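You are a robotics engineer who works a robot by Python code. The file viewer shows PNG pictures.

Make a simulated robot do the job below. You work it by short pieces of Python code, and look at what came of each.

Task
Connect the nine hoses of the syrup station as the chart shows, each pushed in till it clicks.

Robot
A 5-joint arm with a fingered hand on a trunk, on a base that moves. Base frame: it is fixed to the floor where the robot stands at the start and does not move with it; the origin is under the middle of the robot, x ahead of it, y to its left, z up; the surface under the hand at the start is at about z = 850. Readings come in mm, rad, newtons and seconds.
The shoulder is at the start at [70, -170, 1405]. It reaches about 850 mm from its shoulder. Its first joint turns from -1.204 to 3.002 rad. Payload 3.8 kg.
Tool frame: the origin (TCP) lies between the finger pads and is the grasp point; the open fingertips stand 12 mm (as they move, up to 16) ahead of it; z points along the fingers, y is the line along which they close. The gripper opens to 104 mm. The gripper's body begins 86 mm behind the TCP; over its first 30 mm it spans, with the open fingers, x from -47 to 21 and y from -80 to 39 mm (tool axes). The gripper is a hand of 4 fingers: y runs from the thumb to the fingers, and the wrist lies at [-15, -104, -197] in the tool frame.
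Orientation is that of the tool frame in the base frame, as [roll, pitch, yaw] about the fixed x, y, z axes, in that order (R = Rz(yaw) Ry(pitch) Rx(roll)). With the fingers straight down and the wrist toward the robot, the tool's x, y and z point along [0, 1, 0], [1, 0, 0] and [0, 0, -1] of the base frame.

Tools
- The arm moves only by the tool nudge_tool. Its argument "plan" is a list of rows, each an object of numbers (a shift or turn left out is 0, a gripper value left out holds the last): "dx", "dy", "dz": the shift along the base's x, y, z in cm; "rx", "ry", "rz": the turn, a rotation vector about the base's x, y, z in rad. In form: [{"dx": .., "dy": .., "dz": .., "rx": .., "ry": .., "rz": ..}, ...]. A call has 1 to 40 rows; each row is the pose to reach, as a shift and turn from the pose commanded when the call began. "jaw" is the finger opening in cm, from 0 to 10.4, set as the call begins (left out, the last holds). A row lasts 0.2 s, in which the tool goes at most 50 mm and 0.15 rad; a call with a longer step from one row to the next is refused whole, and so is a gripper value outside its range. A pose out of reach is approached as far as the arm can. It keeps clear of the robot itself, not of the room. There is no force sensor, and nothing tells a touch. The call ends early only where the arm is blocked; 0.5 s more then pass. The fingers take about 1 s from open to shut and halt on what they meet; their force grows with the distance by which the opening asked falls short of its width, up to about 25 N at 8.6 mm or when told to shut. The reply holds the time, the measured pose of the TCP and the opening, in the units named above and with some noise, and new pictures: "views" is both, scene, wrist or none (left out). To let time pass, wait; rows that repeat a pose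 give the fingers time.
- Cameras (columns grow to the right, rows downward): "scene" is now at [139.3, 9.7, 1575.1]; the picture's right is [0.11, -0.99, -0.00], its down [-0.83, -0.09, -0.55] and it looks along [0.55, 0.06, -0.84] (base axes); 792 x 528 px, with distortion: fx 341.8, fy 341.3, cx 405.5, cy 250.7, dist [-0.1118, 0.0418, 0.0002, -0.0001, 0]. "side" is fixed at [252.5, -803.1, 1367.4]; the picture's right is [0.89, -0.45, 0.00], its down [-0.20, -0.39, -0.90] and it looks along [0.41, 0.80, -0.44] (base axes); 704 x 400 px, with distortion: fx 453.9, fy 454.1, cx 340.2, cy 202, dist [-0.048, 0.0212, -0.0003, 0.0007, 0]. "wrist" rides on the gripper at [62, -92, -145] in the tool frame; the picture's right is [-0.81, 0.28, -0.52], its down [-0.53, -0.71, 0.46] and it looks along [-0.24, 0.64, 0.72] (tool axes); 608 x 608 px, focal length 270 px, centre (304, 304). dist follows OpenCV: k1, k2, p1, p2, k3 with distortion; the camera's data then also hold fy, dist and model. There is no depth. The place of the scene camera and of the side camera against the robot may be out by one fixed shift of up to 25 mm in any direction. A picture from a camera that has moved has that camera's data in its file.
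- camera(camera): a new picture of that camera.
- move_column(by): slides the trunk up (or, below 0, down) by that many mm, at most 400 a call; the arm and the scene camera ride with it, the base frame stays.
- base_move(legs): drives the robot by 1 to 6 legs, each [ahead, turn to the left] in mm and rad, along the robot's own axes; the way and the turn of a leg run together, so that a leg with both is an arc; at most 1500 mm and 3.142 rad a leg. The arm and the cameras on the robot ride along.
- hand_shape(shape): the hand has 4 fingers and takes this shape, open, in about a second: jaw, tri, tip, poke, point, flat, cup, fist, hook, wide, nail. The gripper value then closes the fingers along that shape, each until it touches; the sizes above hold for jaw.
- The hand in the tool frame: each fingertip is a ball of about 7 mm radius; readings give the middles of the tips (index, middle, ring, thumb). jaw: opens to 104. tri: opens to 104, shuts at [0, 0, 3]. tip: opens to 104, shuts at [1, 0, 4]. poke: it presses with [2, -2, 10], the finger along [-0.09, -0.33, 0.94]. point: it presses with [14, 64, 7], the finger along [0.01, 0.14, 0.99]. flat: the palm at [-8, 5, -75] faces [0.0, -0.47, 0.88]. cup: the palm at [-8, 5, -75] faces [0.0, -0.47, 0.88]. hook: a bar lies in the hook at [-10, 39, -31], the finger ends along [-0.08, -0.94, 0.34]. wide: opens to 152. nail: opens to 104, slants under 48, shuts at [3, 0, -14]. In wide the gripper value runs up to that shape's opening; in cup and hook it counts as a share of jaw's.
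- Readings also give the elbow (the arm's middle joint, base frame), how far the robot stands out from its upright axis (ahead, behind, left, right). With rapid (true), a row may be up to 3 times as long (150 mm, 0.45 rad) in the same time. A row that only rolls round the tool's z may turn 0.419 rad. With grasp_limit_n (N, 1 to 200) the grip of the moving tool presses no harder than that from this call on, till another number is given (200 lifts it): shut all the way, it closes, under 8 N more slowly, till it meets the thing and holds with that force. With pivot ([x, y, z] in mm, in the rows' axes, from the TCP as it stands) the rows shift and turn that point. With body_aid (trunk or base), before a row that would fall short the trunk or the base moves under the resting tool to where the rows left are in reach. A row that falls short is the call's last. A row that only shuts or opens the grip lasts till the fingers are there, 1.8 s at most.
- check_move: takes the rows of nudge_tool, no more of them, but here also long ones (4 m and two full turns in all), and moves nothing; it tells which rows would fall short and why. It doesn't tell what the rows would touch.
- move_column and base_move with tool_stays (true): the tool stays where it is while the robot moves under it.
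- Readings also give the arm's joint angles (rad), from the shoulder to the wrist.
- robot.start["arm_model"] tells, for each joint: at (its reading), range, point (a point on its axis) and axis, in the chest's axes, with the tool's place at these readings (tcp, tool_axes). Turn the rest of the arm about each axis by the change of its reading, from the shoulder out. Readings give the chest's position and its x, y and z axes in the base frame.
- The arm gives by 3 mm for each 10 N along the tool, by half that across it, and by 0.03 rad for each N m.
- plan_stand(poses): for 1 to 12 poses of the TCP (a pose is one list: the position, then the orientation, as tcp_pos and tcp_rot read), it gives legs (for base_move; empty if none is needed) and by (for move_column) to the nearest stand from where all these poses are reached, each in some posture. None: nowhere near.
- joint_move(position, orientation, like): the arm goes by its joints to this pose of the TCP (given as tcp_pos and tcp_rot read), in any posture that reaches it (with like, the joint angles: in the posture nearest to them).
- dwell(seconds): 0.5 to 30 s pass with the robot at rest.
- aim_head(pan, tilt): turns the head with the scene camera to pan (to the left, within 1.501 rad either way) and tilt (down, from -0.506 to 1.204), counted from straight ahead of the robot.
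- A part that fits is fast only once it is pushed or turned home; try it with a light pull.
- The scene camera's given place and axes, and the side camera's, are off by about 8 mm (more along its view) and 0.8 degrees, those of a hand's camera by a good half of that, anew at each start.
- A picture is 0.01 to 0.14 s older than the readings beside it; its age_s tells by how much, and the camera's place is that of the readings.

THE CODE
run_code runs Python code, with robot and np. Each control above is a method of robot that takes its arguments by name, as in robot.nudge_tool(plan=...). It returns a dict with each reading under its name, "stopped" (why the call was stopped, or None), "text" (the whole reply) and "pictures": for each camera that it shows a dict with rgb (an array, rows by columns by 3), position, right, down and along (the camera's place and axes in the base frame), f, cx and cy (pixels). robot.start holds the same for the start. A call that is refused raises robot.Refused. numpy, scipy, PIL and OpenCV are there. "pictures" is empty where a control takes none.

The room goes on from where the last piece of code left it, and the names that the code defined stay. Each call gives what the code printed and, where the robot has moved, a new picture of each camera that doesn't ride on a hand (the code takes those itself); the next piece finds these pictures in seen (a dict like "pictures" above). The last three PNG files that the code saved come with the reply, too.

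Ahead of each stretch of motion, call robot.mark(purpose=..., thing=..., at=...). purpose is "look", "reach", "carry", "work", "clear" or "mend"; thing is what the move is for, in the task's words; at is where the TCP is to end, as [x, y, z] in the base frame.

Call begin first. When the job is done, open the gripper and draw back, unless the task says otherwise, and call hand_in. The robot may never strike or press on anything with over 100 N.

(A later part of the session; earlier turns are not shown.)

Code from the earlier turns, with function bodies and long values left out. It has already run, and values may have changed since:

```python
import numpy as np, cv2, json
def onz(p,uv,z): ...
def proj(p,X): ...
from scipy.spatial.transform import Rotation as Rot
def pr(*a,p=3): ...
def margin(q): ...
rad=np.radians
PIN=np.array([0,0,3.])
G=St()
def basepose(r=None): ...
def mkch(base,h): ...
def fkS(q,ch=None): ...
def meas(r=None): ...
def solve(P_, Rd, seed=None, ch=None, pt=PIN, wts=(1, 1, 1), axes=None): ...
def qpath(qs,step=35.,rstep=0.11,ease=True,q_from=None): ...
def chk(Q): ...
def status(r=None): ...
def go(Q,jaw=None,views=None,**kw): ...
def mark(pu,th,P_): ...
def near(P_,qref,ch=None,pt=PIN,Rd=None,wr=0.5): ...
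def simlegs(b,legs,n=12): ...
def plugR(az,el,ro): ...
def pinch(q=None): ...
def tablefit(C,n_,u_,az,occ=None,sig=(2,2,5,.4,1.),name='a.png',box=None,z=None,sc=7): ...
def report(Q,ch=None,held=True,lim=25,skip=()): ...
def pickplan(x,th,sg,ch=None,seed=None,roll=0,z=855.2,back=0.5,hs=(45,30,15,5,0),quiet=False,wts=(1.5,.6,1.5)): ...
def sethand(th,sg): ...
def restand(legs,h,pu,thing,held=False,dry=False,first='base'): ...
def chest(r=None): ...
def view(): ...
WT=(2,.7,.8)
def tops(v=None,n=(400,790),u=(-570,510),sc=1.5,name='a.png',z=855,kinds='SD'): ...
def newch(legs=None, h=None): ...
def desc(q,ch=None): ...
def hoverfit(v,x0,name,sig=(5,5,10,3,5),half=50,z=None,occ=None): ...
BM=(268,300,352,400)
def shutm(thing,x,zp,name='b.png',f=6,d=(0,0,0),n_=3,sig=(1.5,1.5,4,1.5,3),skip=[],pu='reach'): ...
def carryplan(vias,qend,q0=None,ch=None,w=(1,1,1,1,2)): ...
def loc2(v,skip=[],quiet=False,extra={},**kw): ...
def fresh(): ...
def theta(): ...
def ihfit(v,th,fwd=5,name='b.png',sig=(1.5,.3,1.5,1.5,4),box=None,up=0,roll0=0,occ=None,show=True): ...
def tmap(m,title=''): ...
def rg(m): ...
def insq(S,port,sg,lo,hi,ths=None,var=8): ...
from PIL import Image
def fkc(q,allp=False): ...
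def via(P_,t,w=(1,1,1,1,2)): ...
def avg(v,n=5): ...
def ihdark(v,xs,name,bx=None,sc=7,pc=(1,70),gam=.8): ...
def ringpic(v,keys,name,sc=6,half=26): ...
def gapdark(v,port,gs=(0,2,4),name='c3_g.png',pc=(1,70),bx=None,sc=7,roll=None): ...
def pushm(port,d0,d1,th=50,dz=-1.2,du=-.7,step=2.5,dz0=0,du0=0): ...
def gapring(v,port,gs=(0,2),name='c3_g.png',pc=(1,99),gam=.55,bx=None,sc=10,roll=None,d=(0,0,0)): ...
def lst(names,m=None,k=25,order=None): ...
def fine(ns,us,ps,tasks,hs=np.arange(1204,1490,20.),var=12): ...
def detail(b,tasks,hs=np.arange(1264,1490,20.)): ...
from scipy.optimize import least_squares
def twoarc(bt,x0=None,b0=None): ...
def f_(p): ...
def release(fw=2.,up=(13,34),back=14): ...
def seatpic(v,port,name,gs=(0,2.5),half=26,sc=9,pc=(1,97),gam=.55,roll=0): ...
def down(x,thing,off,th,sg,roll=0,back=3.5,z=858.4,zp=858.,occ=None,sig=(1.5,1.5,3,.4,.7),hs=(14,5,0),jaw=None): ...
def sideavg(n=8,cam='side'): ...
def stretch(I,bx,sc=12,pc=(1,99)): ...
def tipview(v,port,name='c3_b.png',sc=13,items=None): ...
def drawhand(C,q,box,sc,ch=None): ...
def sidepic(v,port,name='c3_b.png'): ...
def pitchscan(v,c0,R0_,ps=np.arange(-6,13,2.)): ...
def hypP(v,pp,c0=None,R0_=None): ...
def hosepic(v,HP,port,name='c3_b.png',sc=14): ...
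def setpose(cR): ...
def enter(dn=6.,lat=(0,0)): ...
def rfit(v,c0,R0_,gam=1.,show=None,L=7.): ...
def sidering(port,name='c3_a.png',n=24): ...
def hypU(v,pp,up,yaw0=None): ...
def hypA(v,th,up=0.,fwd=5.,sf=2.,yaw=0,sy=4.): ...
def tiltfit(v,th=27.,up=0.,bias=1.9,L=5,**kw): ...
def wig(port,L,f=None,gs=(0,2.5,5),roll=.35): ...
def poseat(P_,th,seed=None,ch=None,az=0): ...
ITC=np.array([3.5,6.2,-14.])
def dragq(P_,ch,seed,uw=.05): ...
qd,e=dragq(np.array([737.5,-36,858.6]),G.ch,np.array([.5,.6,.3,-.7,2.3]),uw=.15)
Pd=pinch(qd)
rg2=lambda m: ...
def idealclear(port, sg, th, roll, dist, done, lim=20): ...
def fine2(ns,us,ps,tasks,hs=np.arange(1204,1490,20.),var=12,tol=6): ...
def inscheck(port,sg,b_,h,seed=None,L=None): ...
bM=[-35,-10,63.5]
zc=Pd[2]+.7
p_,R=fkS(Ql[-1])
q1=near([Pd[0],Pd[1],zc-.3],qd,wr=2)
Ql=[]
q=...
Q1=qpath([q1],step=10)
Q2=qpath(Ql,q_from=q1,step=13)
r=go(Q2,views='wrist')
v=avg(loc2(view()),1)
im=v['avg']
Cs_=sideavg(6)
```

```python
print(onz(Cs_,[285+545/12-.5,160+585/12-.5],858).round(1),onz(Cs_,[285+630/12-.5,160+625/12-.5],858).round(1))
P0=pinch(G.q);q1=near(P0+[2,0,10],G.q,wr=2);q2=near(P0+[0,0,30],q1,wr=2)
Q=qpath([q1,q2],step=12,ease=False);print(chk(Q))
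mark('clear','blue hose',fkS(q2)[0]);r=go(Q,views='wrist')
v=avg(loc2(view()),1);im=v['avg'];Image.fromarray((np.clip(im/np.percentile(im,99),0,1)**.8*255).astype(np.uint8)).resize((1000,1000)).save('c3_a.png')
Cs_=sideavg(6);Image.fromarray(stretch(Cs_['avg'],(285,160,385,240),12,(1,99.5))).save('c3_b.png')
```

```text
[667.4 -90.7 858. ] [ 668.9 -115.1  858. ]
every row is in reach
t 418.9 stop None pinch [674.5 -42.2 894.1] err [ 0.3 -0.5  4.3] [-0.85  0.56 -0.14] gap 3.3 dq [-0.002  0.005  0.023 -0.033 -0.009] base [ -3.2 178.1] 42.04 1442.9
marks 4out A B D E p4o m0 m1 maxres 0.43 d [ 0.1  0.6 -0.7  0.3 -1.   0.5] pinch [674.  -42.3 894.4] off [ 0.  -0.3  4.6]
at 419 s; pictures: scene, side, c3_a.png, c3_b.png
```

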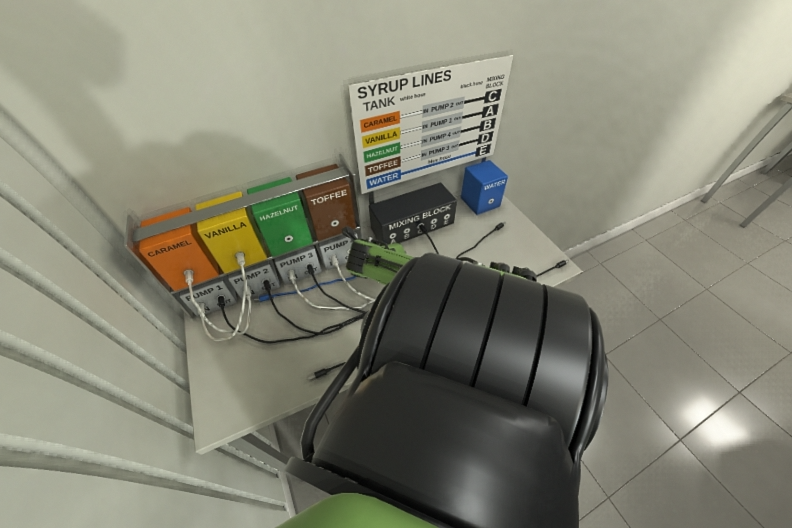

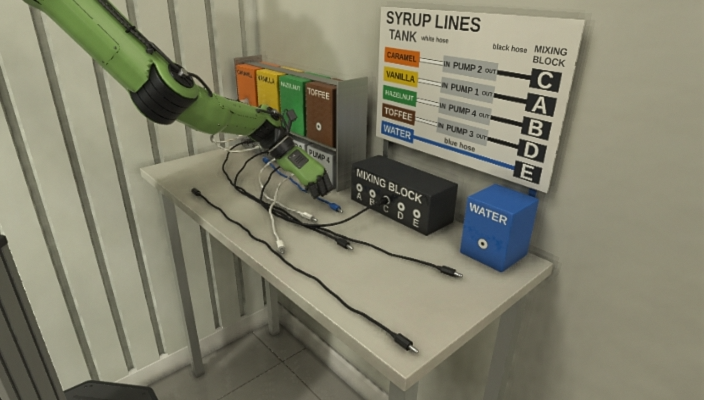

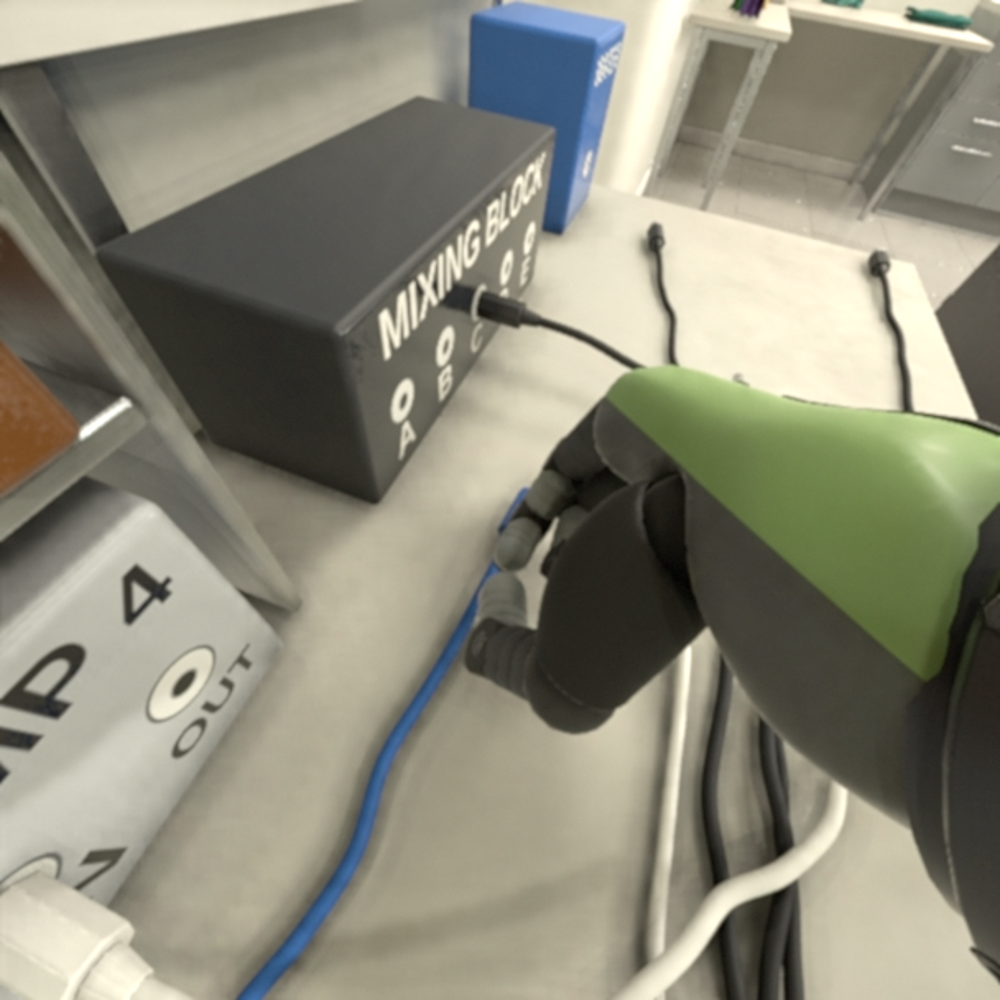

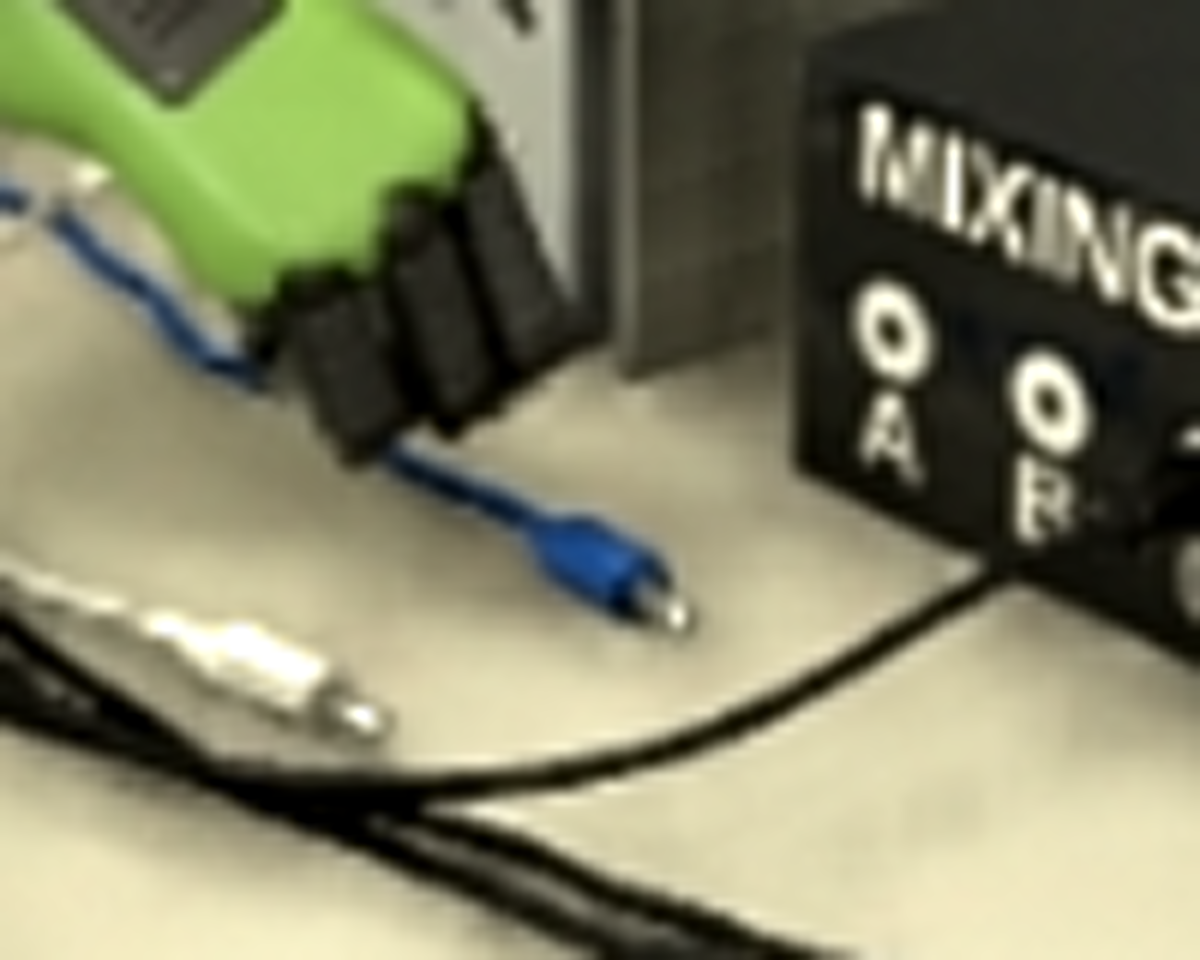

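```python
def resync(off=(-2.4,1.9,-.3),ro=(-.1,-.1,.35)):
    pm,Rm=meas(G.r);Rt=Rot.from_rotvec(-np.radians(ro)).as_matrix()@Rm;pt=pm-np.array(off)
    def f(q):
        p_,R=fkS(q,chest(G.r));return np.r_[p_-pt,200*Rot.from_matrix(R@Rt.T).as_rotvec()]
    so=least_squares(f,G.q);print('resync dq',(so.x-G.q).round(3),'res',so.fun.round(2));G.q=so.x
resync();status()
print(onz(Cs_,[285+600/12-.5,160+570/12-.5],858).round(1),onz(Cs_,[285+690/12-.5,160+618/12-.5],858).round(1))
# W4R from the side and scene pictures
tops(None,name='c3_a.png',kinds='D',n=(430,720),u=(-260,60),sc=4,z=858)
chM=mkch([bM[0],bM[1],rad(bM[2])],1380);sethand(44,-1)
qs=pickplan(np.array([480,-146,-111.]),44,-1,ch=chM,seed=np.array([-.54,.76,1.65,-1.77,1.36]),roll=-8,z=858.3,back=5.5,hs=(36,14,0),wts=WT)
for q in qs: print(desc(q,chM),margin(q[None]).round(2))
```

```text
resync dq [ 0.01  0.01 -0.01 -0.03 -0.01] res [ 0.03  0.1  -0.12 -0.37 -0.23 -0.05]
t 418.9 stop None pinch [674.5 -42.2 894.1] err [-2.4  1.8 -0.2] [ 0.01 -0.03  0.37] gap 3.3 dq [-0.017  0.001  0.028 -0.008  0.005] base [ -3.2 178.1] 42.04 1442.9
[680.3 -92.7 858. ] [ 680.1 -120.6  858. ]
pick q [-0.5   0.73  1.62 -1.8   1.27] err roll,pitch,yaw [0.6 3.  1.7] 0.11
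q [-0.51  0.78  1.72 -1.94  1.25] pinch [ 482. -141.  894.] az -108 el 7 roll 0 cam [435.  29. 932.] wrist [ 425.   16. 1022.] elbow [ 320. -213. 1155.] [0.07]
q [-0.5   0.75  1.66 -1.85  1.27] pinch [ 482. -141.  872.] az -109 el 4 roll 0 cam [436.  28. 918.] wrist [ 427.   10. 1008.] elbow [ 313. -210. 1148.] [0.15]
q [-0.5   0.73  1.62 -1.8   1.27] pinch [ 482. -141.  858.] az -109 el 3 roll 1 cam [437.  26. 909.] wrist [428.   6. 999.] elbow [ 309. -208. 1144.] [0.21]
at 419 s; pictures: c3_a.png
```

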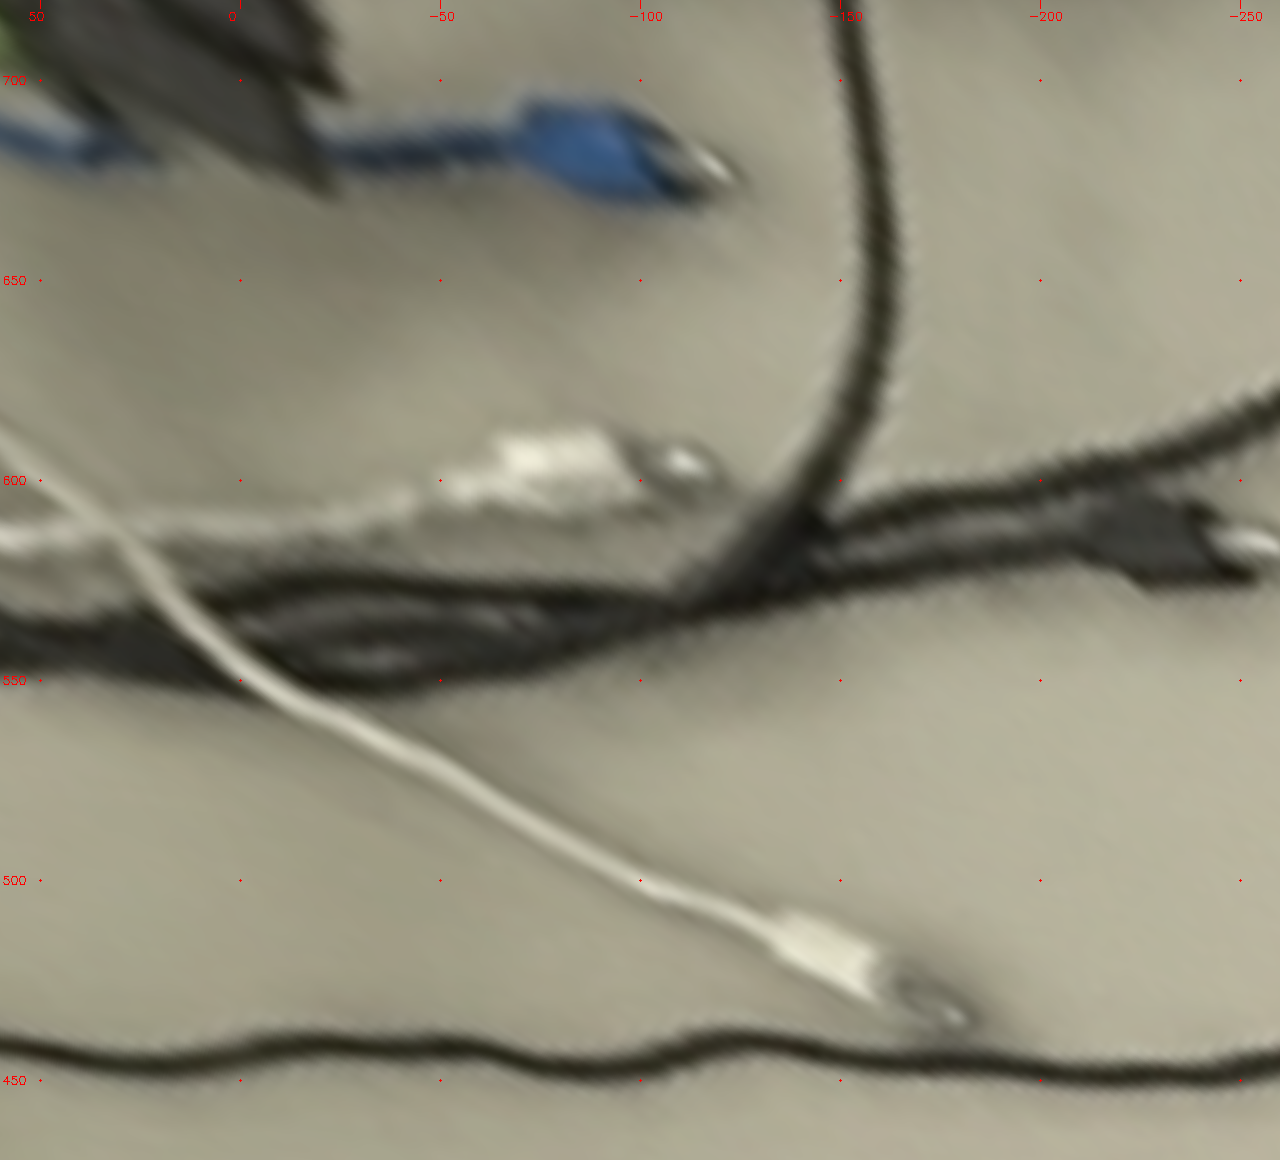

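```python
def threeleg(bt,L1,L3,x0):
    b0=basepose()[0];bt=np.array([bt[0],bt[1],rad(bt[2])])
    def f(p):
        e=simlegs(b0,[[L1,p[0]],[p[1],0],[L3,p[2]]],n=1)[-1]-bt;return np.r_[e[:2],e[2]*500]
    so=least_squares(f,x0);p=so.x;return [[L1,round(p[0],3)],[round(p[1],1),0],[L3,round(p[2],3)]]
bM=[-38,-10,63.5];hM=1395
legs=threeleg(bM,-35,-35,[.7,-120,-.3]);print(legs)
chM=mkch([bM[0],bM[1],rad(bM[2])],hM)
qs=pickplan(np.array([479,-149,-113.]),44,-1,ch=chM,seed=np.array([-.54,.76,1.65,-1.77,1.36]),roll=-8,z=858.3,back=5.5,hs=(34,14,0),wts=WT)
for q in qs:
    p_,R=fkS(q,chM);print(desc(q,chM),margin(q[None]).round(2),[(p_+R@np.array(t_)).round(1) for t_ in ([3,19,-13],[2.5,-19.3,-15.3],[2.5,-40,-19])])
qhv=qs[0];print(desc(qhv))
vi=carryplan([[630,-55,935],[530,-100,950]],qhv);Q=qpath(vi+[qhv],step=42);report(Q,held=False,lim=40);print(len(Q),chk(Q))
restand(legs,hM,'reach','x',dry=qhv)
```

```text
[[-35, np.float64(0.755)], [np.float64(-124.4), 0], [-35, np.float64(-0.38)]]
pick q [-0.46  0.71  1.55 -1.76  1.28] err roll,pitch,yaw [0.5 2.4 1.4] 0.09
q [-0.48  0.75  1.64 -1.89  1.26] pinch [ 481. -144.  892.] az -111 el 6 roll 0 cam [440.  27. 933.] wrist [ 430.   13. 1023.] elbow [ 313. -206. 1162.] [0.12] [array([ 499.8, -152. ,  891.5]), array([ 464.4, -137.1,  893.2]), array([ 446.1, -127.1,  895.5])]
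q [-0.47  0.73  1.59 -1.82  1.28] pinch [ 481. -144.  872.] az -111 el 3 roll 0 cam [442.  26. 920.] wrist [ 431.    7. 1010.] elbow [ 307. -203. 1156.] [0.19] [array([ 499.7, -152.2,  871.2]), array([ 464.5, -137. ,  873.5]), array([ 446.3, -126.9,  876.2])]
q [-0.46  0.71  1.55 -1.76  1.28] pinch [ 481. -144.  858.] az -111 el 2 roll 1 cam [442.  24. 911.] wrist [ 433.    4. 1000.] elbow [ 303. -201. 1151.] [0.25] [array([ 499.7, -152.1,  856.8]), array([ 464.5, -137. ,  859.8]), array([ 446.3, -127. ,  862.9])]
q [-0.48  0.75  1.64 -1.89  1.26] pinch [ 431. -136.  940.] az -132 el 6 roll 0 cam [455.  38. 981.] wrist [ 441.   28. 1071.] elbow [ 251. -133. 1210.]
q [-0.14  0.76  1.37 -1.46  2.1 ] pinch [630. -55. 935.] az -154 el -53 roll -7 cam [ 635.   67. 1067.] wrist [ 549.   52. 1096.] elbow [ 316.  -78. 1196.]
q [-0.32  0.79  1.57 -1.78  1.69] pinch [ 530. -100.  950.] az -142 el -21 roll -13 cam [ 557.   60. 1028.] wrist [ 498.   46. 1097.] elbow [ 289. -113. 1208.]
clear  | margin 0.12
17 every row is in reach
restand clear {'table': (35, 'itip')} end [-37.93 -10.03] 63.5
at 419 s; pictures: scene, side
```

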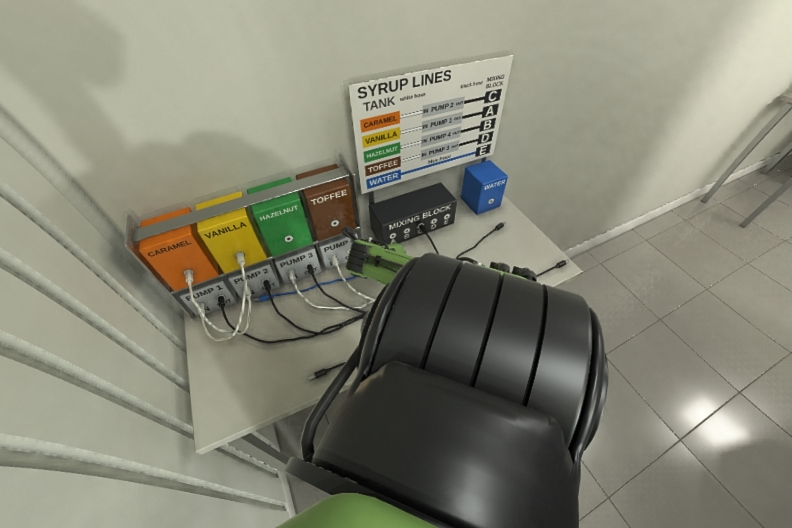

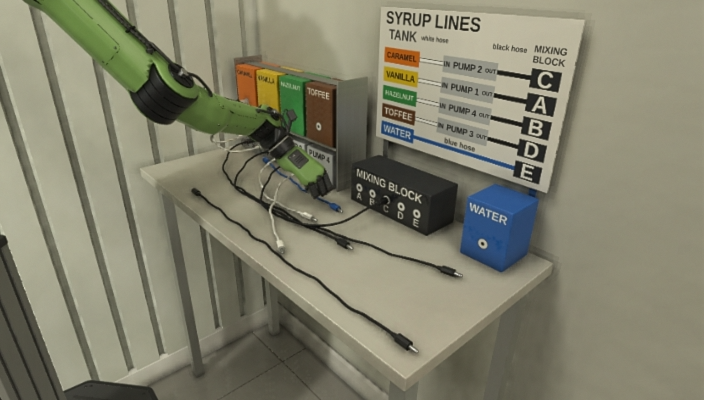

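```python
mark('reach','white hose free plug (P4 IN hose)',fkS(qhv,chM)[0]);r=go(Q,jaw=2.3)
restand(legs,hM,'reach','white hose free plug (P4 IN hose)');newch(legs=True,h=hM)
v=avg(fresh(),3);x,g=hoverfit(v,[479,-149,-113],'c3_a.png',z=858.2,half=55)
```

```text
t 422.9 stop None pinch [ 428.  -133.9  940.7] err [-2.8  2.5  0.5] [ 0.51 -0.21  0.65] gap 22.6 dq [-0.014 -0.001  0.026 -0.001  0.009] base [ -3.2 178.1] 42.04 1442.9
restand clear {'table': (35, 'itip')} end [-37.93 -10.03] 63.5
t 428.6 stop None pinch [ 474.5 -146.3  893.2] err [ 47.8 -11.9 -47. ] [ 0.42 -0.09 21.03] gap 22.6 dq [-0.005 -0.003  0.017 -0.004  0.007] base [ -3.2 178.1] 42.04 1442.9
stand [-40.5 -10.9] 62.95 1395.6 raw [ -40.5  -10.9 1395.6]
marks B E m1 m2 m3 lB lC lD maxres 0.06 d [ 0.  -0.4  0.3 -0.7 -0.3 -0.2] pinch [ 475.  -147.2  893.1] off [-2.3  2.6  0.3]
table fit [ 467.8 -142.1 -121.9  858.4    6.1    0.2] 174.6
at 429 s; pictures: scene, side, c3_a.png
```

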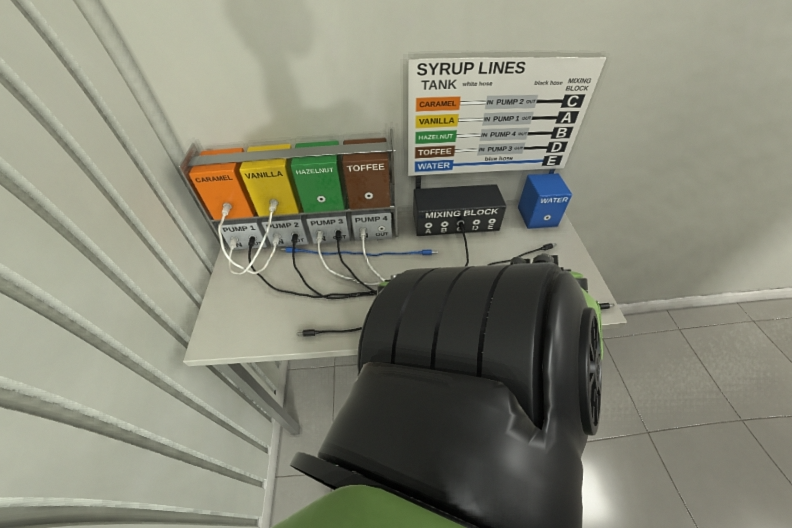

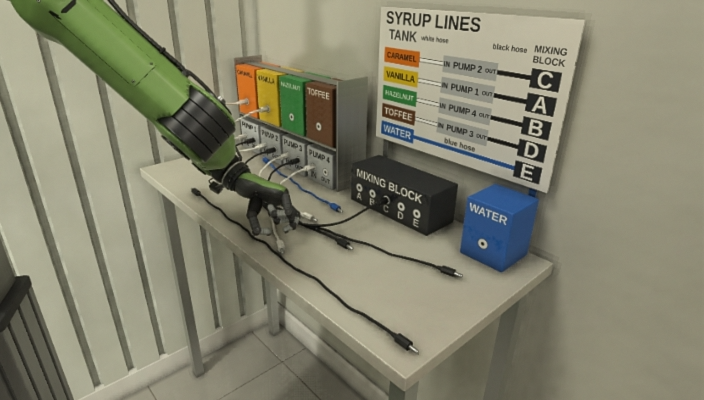

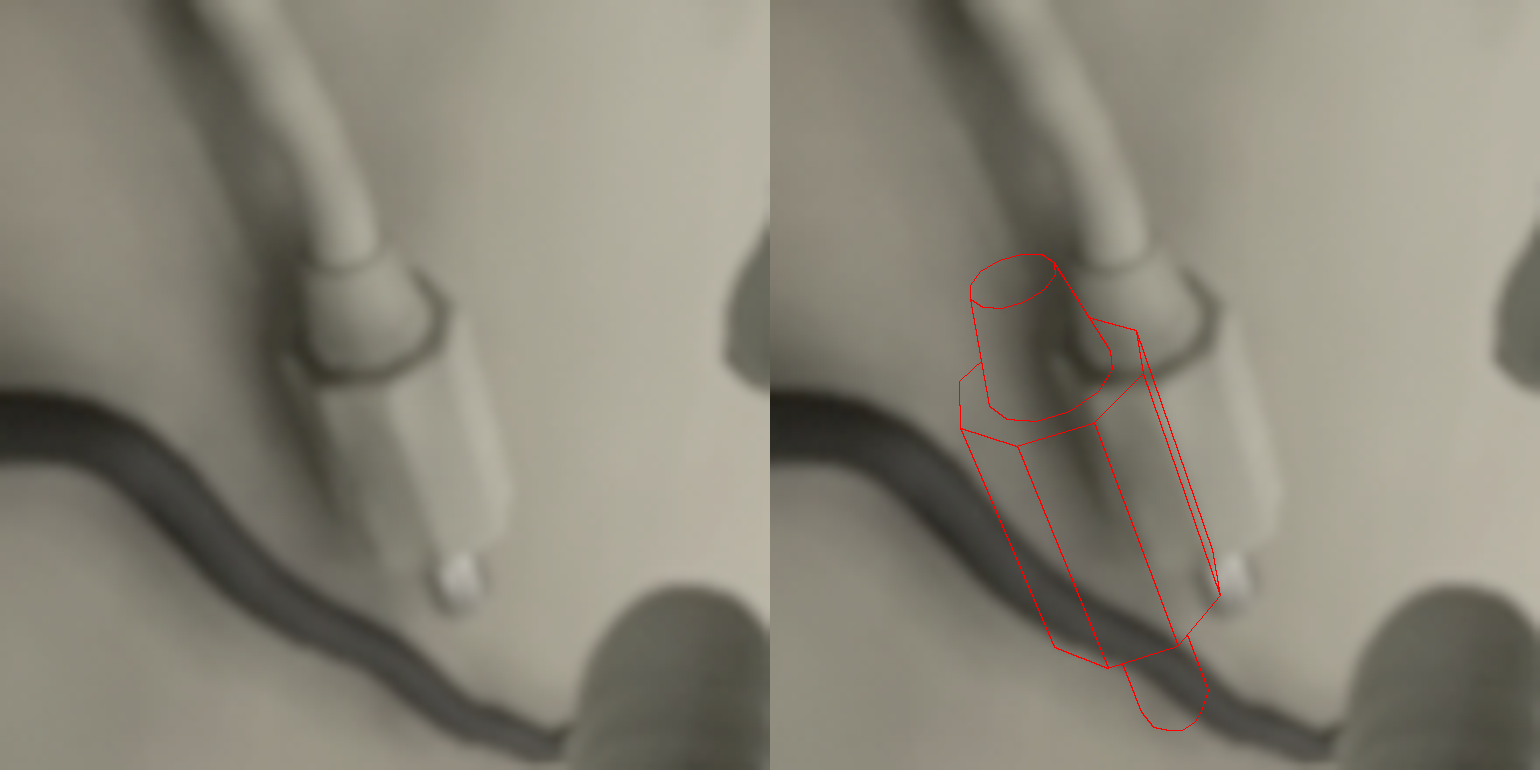

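```python
o_=proj(v['C'],[[479,-149,858.2]])[0].round().astype(int)-55
px=lambda a_,b_,z_,sc=7:onz(v['C'],o_+np.array([a_,b_])/sc-.5,z_)
rear=px(368,312,858.2);tip=px(461,590,858.2);print(rear.round(1),tip.round(1),np.linalg.norm(tip-rear))
d=(tip-rear)/np.linalg.norm(tip-rear);c0=rear+12.75*d;az0=np.degrees(np.arctan2(d[1],d[0]));print(c0,az0)
x,g=hoverfit(v,[c0[0],c0[1],az0],'c3_a.png',z=858.2,half=55,sig=(1,2,2,.3,1))
A=plugR(rad(x[2]),0,0)
for a_ in ((0,425),(80,430),(150,475),(220,555),(300,612),(380,650),(470,715)): P_=px(*a_,853.3);print(P_.round(1),(A.T@(P_-g[0])).round(1))
```

```text
[ 483.6 -141.1  858.2] [ 466.4 -179.2  858.2] 41.78725477874398
[ 478.35 -152.73  858.2 ] -114.29600419239101
table fit [ 478.1 -155.3 -114.   858.2    1.7    0.7] 166.3
[ 462.1 -103.3  853.3] [-41.  -35.8  -4.9]
[ 464.2 -112.3  853.3] [-33.6 -30.1  -4.9]
[ 463.7 -123.1  853.3] [-23.5 -26.3  -4.9]
[ 460.5 -137.3  853.3] [ -9.3 -23.4  -4.9]
[ 458.9 -154.6  853.3] [  7.2 -17.8  -4.9]
[ 458.6 -174.4  853.3] [25.4 -9.9 -4.9]
[ 456.1 -204.1  853.3] [53.5 -0.2 -4.9]
at 429 s; pictures: c3_a.png
```

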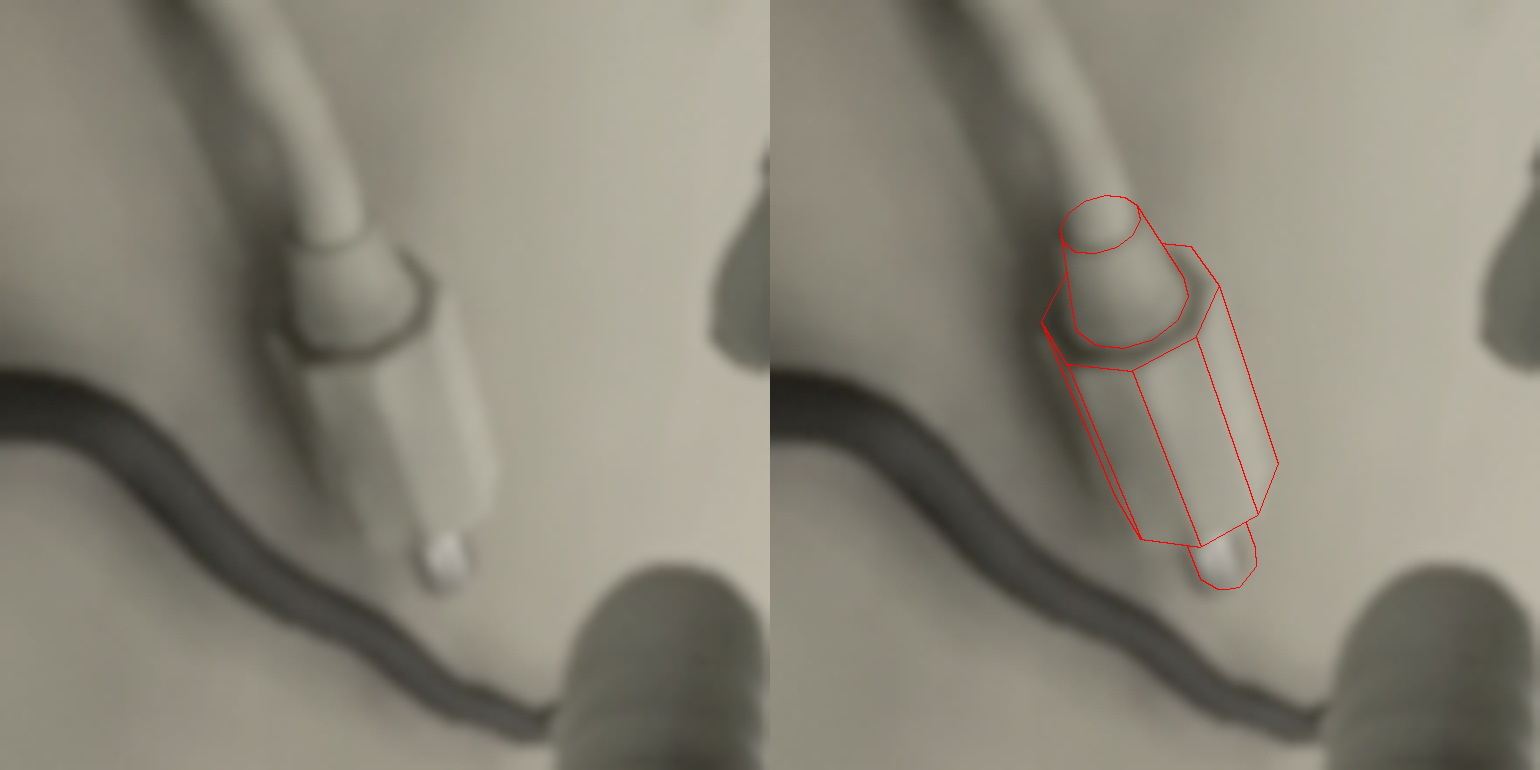

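```python
x=np.array([478.2,-154.6,-114.]);THP='white hose free plug (P4 IN hose)'
qs=pickplan(x-[v['off'][0],v['off'][1],0],44,-1,z=858.8-v['off'][2],back=5.5,hs=(14,5,0),wts=WT,roll=-12)
p_,R=fkS(qs[-1]);print([(p_+R@np.array(t_)).round(1) for t_ in ([3,19,-13],[2.5,-19.3,-15.3],[2.5,-40,-19])]);report(qs,held=False,lim=8);print(chk(qpath(qs,step=13)))
x,g,v=down(x,THP,v['off'],44,-1,roll=-12,back=5.5,z=858.8,zp=858.2,sig=(1,1.5,2,.3,.7));print(G.r['fingertips'])
```

```text
pick q [-0.41  0.7   1.48 -1.77  1.16] err roll,pitch,yaw [1.3 7.1 3.3] 0.23
[array([ 501.2, -160.2,  855.7]), array([ 466.2, -145.2,  860.9]), array([ 448.2, -135.2,  865. ])]
clear table/itip:0@2 table/idip:2@2 table/ttip:3@2 table/tip2:5@2 table/imid:7@2 | margin 0.18
every row is in reach
pick q [-0.41  0.7   1.48 -1.77  1.16] err roll,pitch,yaw [1.3 7.1 3.3] 0.23
t 430.1 stop None pinch [ 480.2 -149.2  859.9] err [-2.5  2.9  1.4] [ 0.48 -0.07  0.21] gap 23.0 dq [-0.008 -0.001  0.019 -0.007  0.008] base [-40.5 -10.9] 62.95 1395.6
marks B E m1 m2 m3 lB lC lD maxres 0.06 d [-0.8 -0.3  0.  -0.9 -0.1 -0.9] pinch [ 480.  -148.8  859.2] off [-2.8  3.2  0.9]
table fit [ 477.6 -152.4 -115.5  857.8   -0.8    0.5] 150.6
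tips z [857.3, 862.2] tips-plug (fwd,left,up) [-3.5  1.8  1.9] PIN-plug [-4.3  0.6  1.3]
[[2.3, 19.2, -13.3], [-8.9, -3.7, -47.1], [-25.5, -7.2, -54.6], [1.6, -19.7, -14.8]]
at 430 s; pictures: scene, side, c3_a.png
```

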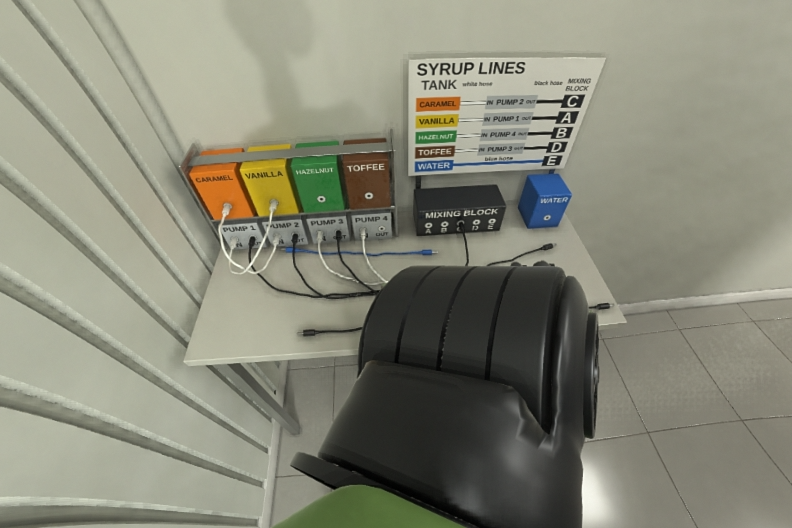

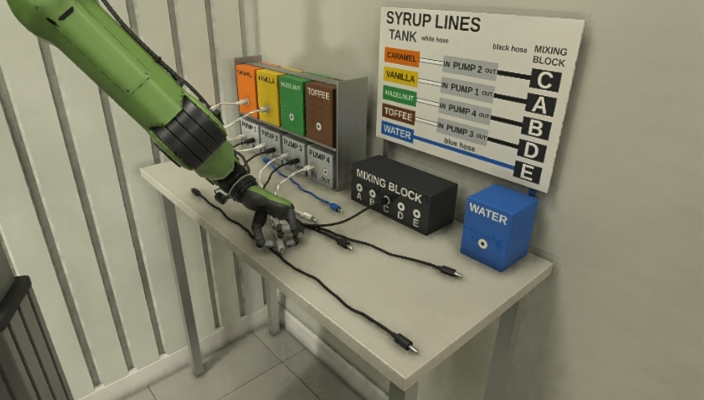

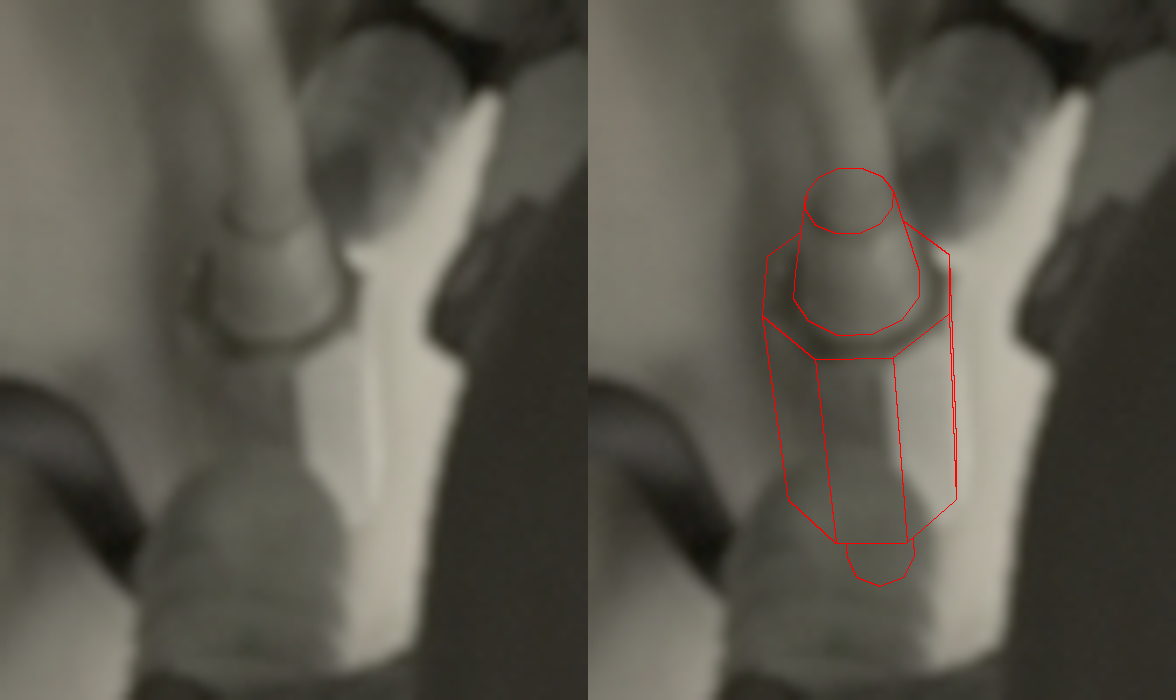

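```python
x,g,v=shutm(THP,x,858.2,name='c3_a.png',f=6,d=(.1,1.,-.6),sig=(1,1.5,3,1,2));print(theta())
```

```text
t 431.2 stop None pinch [ 479.2 -147.8  859.1] err [-3.5  3.3  1.3] [ 0.5  -0.09  0.22] gap 12.0 dq [-0.007 -0.004  0.022 -0.008  0.008] base [-40.5 -10.9] 62.95 1395.6
rej D 34.6 [-241.45  894.67    1.07]
rings ['B', 'E'] maxres 0.04 d [-0.8 -0.4  0.2 -0.8 -0.4 -1.3] pinch [ 479.4 -147.5  858.8] off [-3.5  3.6  1.1]
tips [array([ 491. , -152.4,  857.6]), array([ 465.3, -142.7,  861.9])] [[2.7, 11.4, -13.9], [-9.2, -3.4, -50.3], [-25.3, -7.3, -57.5], [1.3, -16.3, -15.0]]
table fit [ 476.2 -151.8 -119.3  857.3    1.5    0.4] 143.3
plug centre vs tips (fwd,left,up) [ 4.7  0.  -2.5] yaw -8.7 theta 49.7 tip dist 27.8
49.72257573229306
at 431 s; pictures: scene, side, c3_a.png
```

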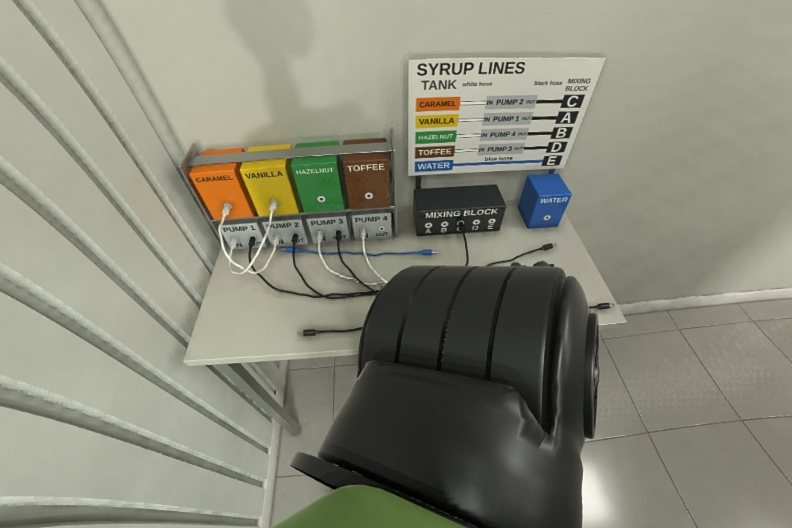

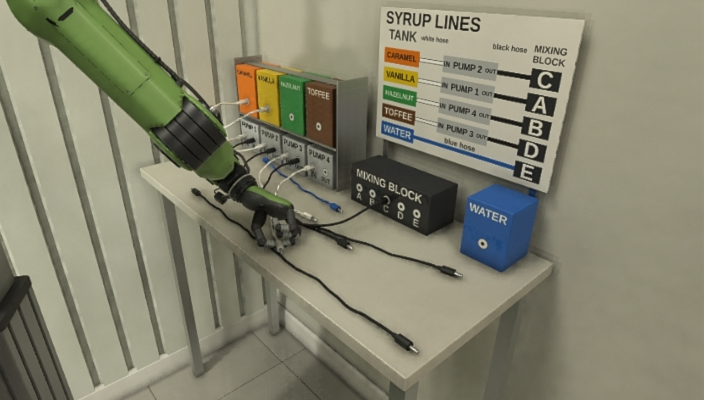

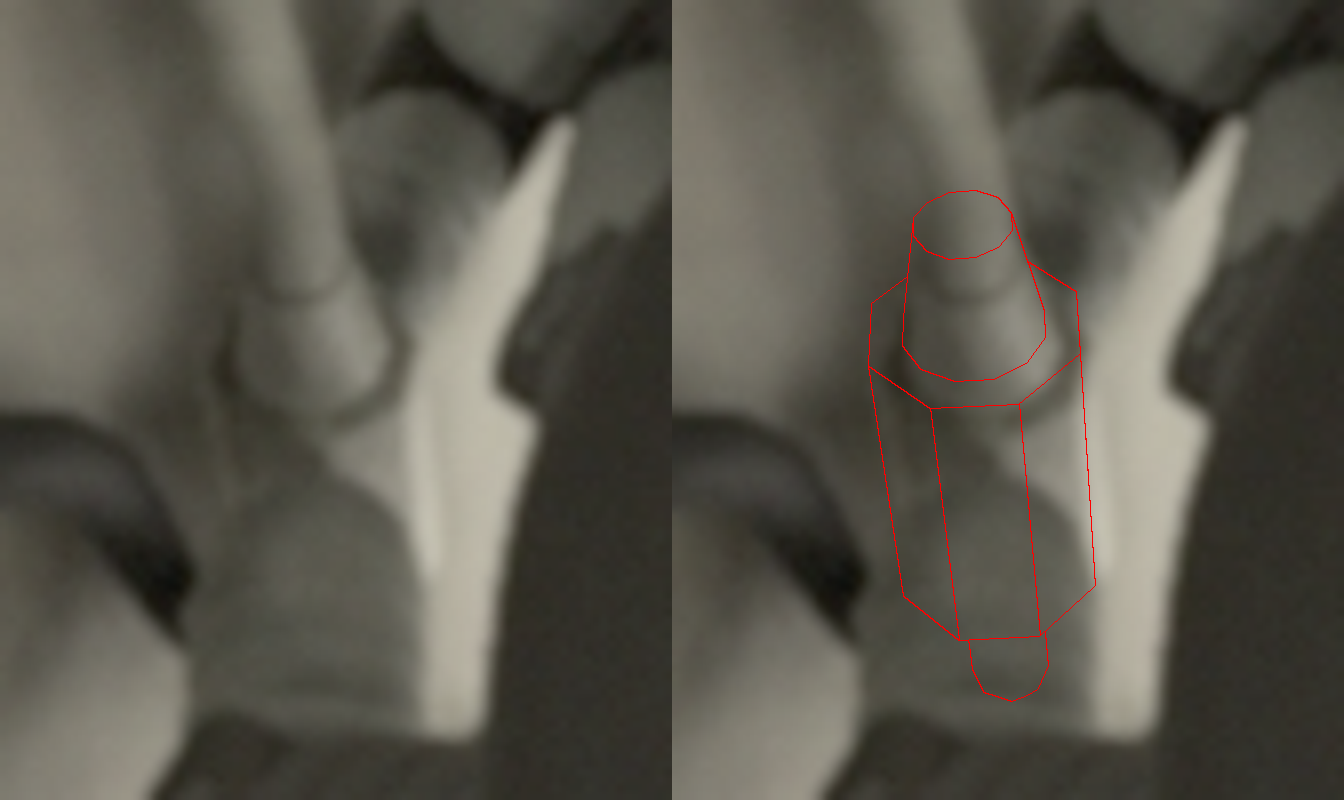

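```python
v=avg(v,5);Tp,TR=v['T']
x_=ihfit(v,50,fwd=6.5,name='c3_a.png',sig=(2,1.2,2,2.5,3),up=-1)
pr('world c',Tp+TR@G.c,'axis',np.degrees(np.arctan2((TR@G.ax)[1],(TR@G.ax)[0])),np.degrees(np.arcsin((TR@G.ax)[2])),p=1)
ihdark(v,[(6.5,-1.5,-1.2,0,50,.15),(6.5,-1.5,0,0,50,.15)],'c3_b.png',sc=8,pc=(1,95))
```

```text
ih fit [-0.7 -0.5 -0.6 -3.8 -2.3  0.6] 144
plug centre vs tips (fwd,left,up) [ 5.5 -0.6 -2. ] yaw -4.4 theta 52.0 tip dist 27.8
world c [ 475.4 -152.3  857.7] axis -115.36551824577279 -1.069076021672264
at 431 s; pictures: c3_a.png, c3_b.png
```

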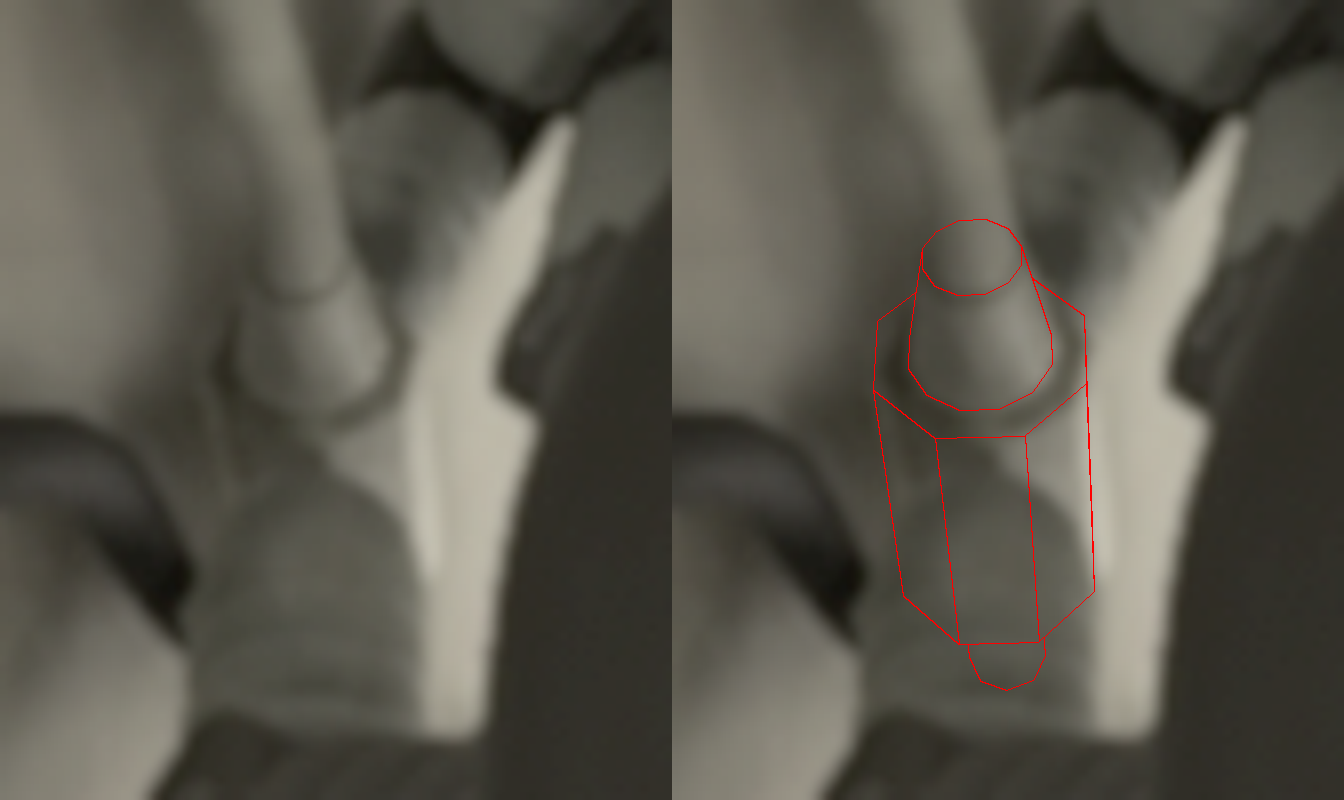

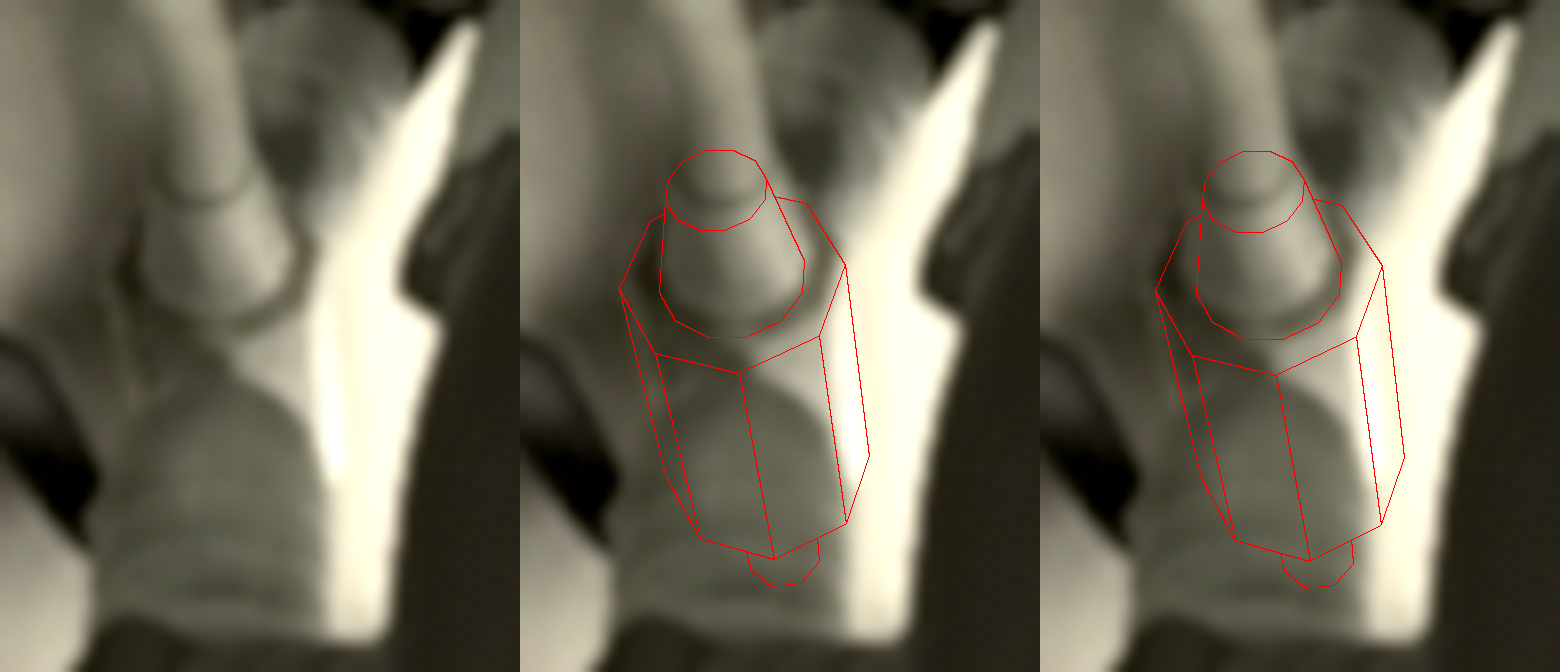

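```python
off=v['off'].copy();off[2]=.4;off[0]=-2.5;off[1]=2.8
xn=np.array([506.,-158,-108])
qA=pickplan(xn-[off[0],off[1],0],46,-1,z=859.6-off[2],back=5.5,hs=(0,),wts=WT,roll=-11)[0]
qB=pickplan(xn-[off[0],off[1],0],44,-1,z=858.2-off[2],back=5.5,hs=(0,),wts=WT,roll=-4,seed=qA)[0]
qm=near((pinch(G.q)+pinch(qA))/2+[0,0,5],(G.q+qA)/2,wr=2);q0_=near(pinch(G.q)+[3,0,3.5],G.q,wr=2)
Q=qpath([q0_,qm,qA],step=9,ease=False);print(len(Q),desc(qA),desc(qB),chk(np.array(list(Q)+[qB])),sep='\n')
p_,R=fkS(qB);print([(p_+R@np.array(t_)+off).round(1) for t_ in ([3,12,-13.5],[2.5,-14,-15.3],[2.5,-36,-19])])
mark('mend',THP,fkS(qA)[0]);r=go(Q,jaw=0,grasp_limit_n=7)
mark('mend',THP,fkS(qB)[0]);r=go([qA,qA*.5+qB*.5,qB],jaw=2.2,grasp_limit_n=7,views='wrist')
v=avg(loc2(view()),3);Tp,TR=v['T']
x,g=tablefit(v['C'],*xn,None,box=BM,name='c3_a.png',z=858.,sig=(1.5,2,3,.4,.7),sc=7)
ft=np.array(r['fingertips']);tp=[Tp+TR@ft[i] for i in(0,3)];A=plugR(rad(x[2]),0,0);d=A.T@((tp[0]+tp[1])/2-g[0]);pr('tips z',[round(float(t_[2]),1) for t_ in tp],'tips-plug (fwd,left,up)',d,'PIN-plug',A.T@(Tp+TR@PIN-g[0]),p=1)
```

```text
pick q [-0.42  0.74  1.45 -1.67  1.13] err roll,pitch,yaw [0.6 3.4 1.4] 0.11
pick q [-0.49  0.76  1.51 -1.63  1.34] err roll,pitch,yaw [-0.5 -2.3 -1.3] 0.08
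4
q [-0.42  0.74  1.45 -1.67  1.13] pinch [ 510. -156.  859.] az -110 el -2 roll 4 cam [460.  10. 910.] wrist [ 458.   -8. 1000.] elbow [ 313. -197. 1156.]
q [-0.49  0.76  1.51 -1.63  1.34] pinch [ 510. -156.  858.] az -113 el -10 roll -1 cam [460.   7. 917.] wrist [ 445.  -19. 1004.] elbow [ 310. -212. 1165.]
every row is in reach
[array([ 520.1, -157.6,  858. ]), array([ 495.8, -148.4,  859. ]), array([ 475.7, -138.9,  861.2])]
t 432.5 stop None pinch [ 509.2 -151.8  860.2] err [-1.   3.7  1. ] [ 0.28 -0.07  0.1 ] gap 9.7 dq [-0.005 -0.002  0.017 -0.009  0.004] base [-40.5 -10.9] 62.95 1395.6
t 434.1 stop None pinch [ 506.7 -153.7  858.2] err [-3.5  1.9  0.3] [ 0.24 -0.08  0.1 ] gap 23.2 dq [-0.008 -0.001  0.017 -0.005  0.006] base [-40.5 -10.9] 62.95 1395.6
marks B E m1 m2 m3 lB lC lD maxres 0.05 d [-0.4 -0.5 -0.2 -0.2  0.2 -0.7] pinch [ 507.6 -153.6  857.8] off [-2.6  2.  -0. ]
table fit [ 503.7 -158.7 -108.4  858.5    2.1    0.6] 164.4
tips z [858.8, 859.0] tips-plug (fwd,left,up) [-5.8  3.3  0.4] PIN-plug [-6.1  2.1 -0.7]
at 434 s; pictures: scene, side, c3_a.png
```

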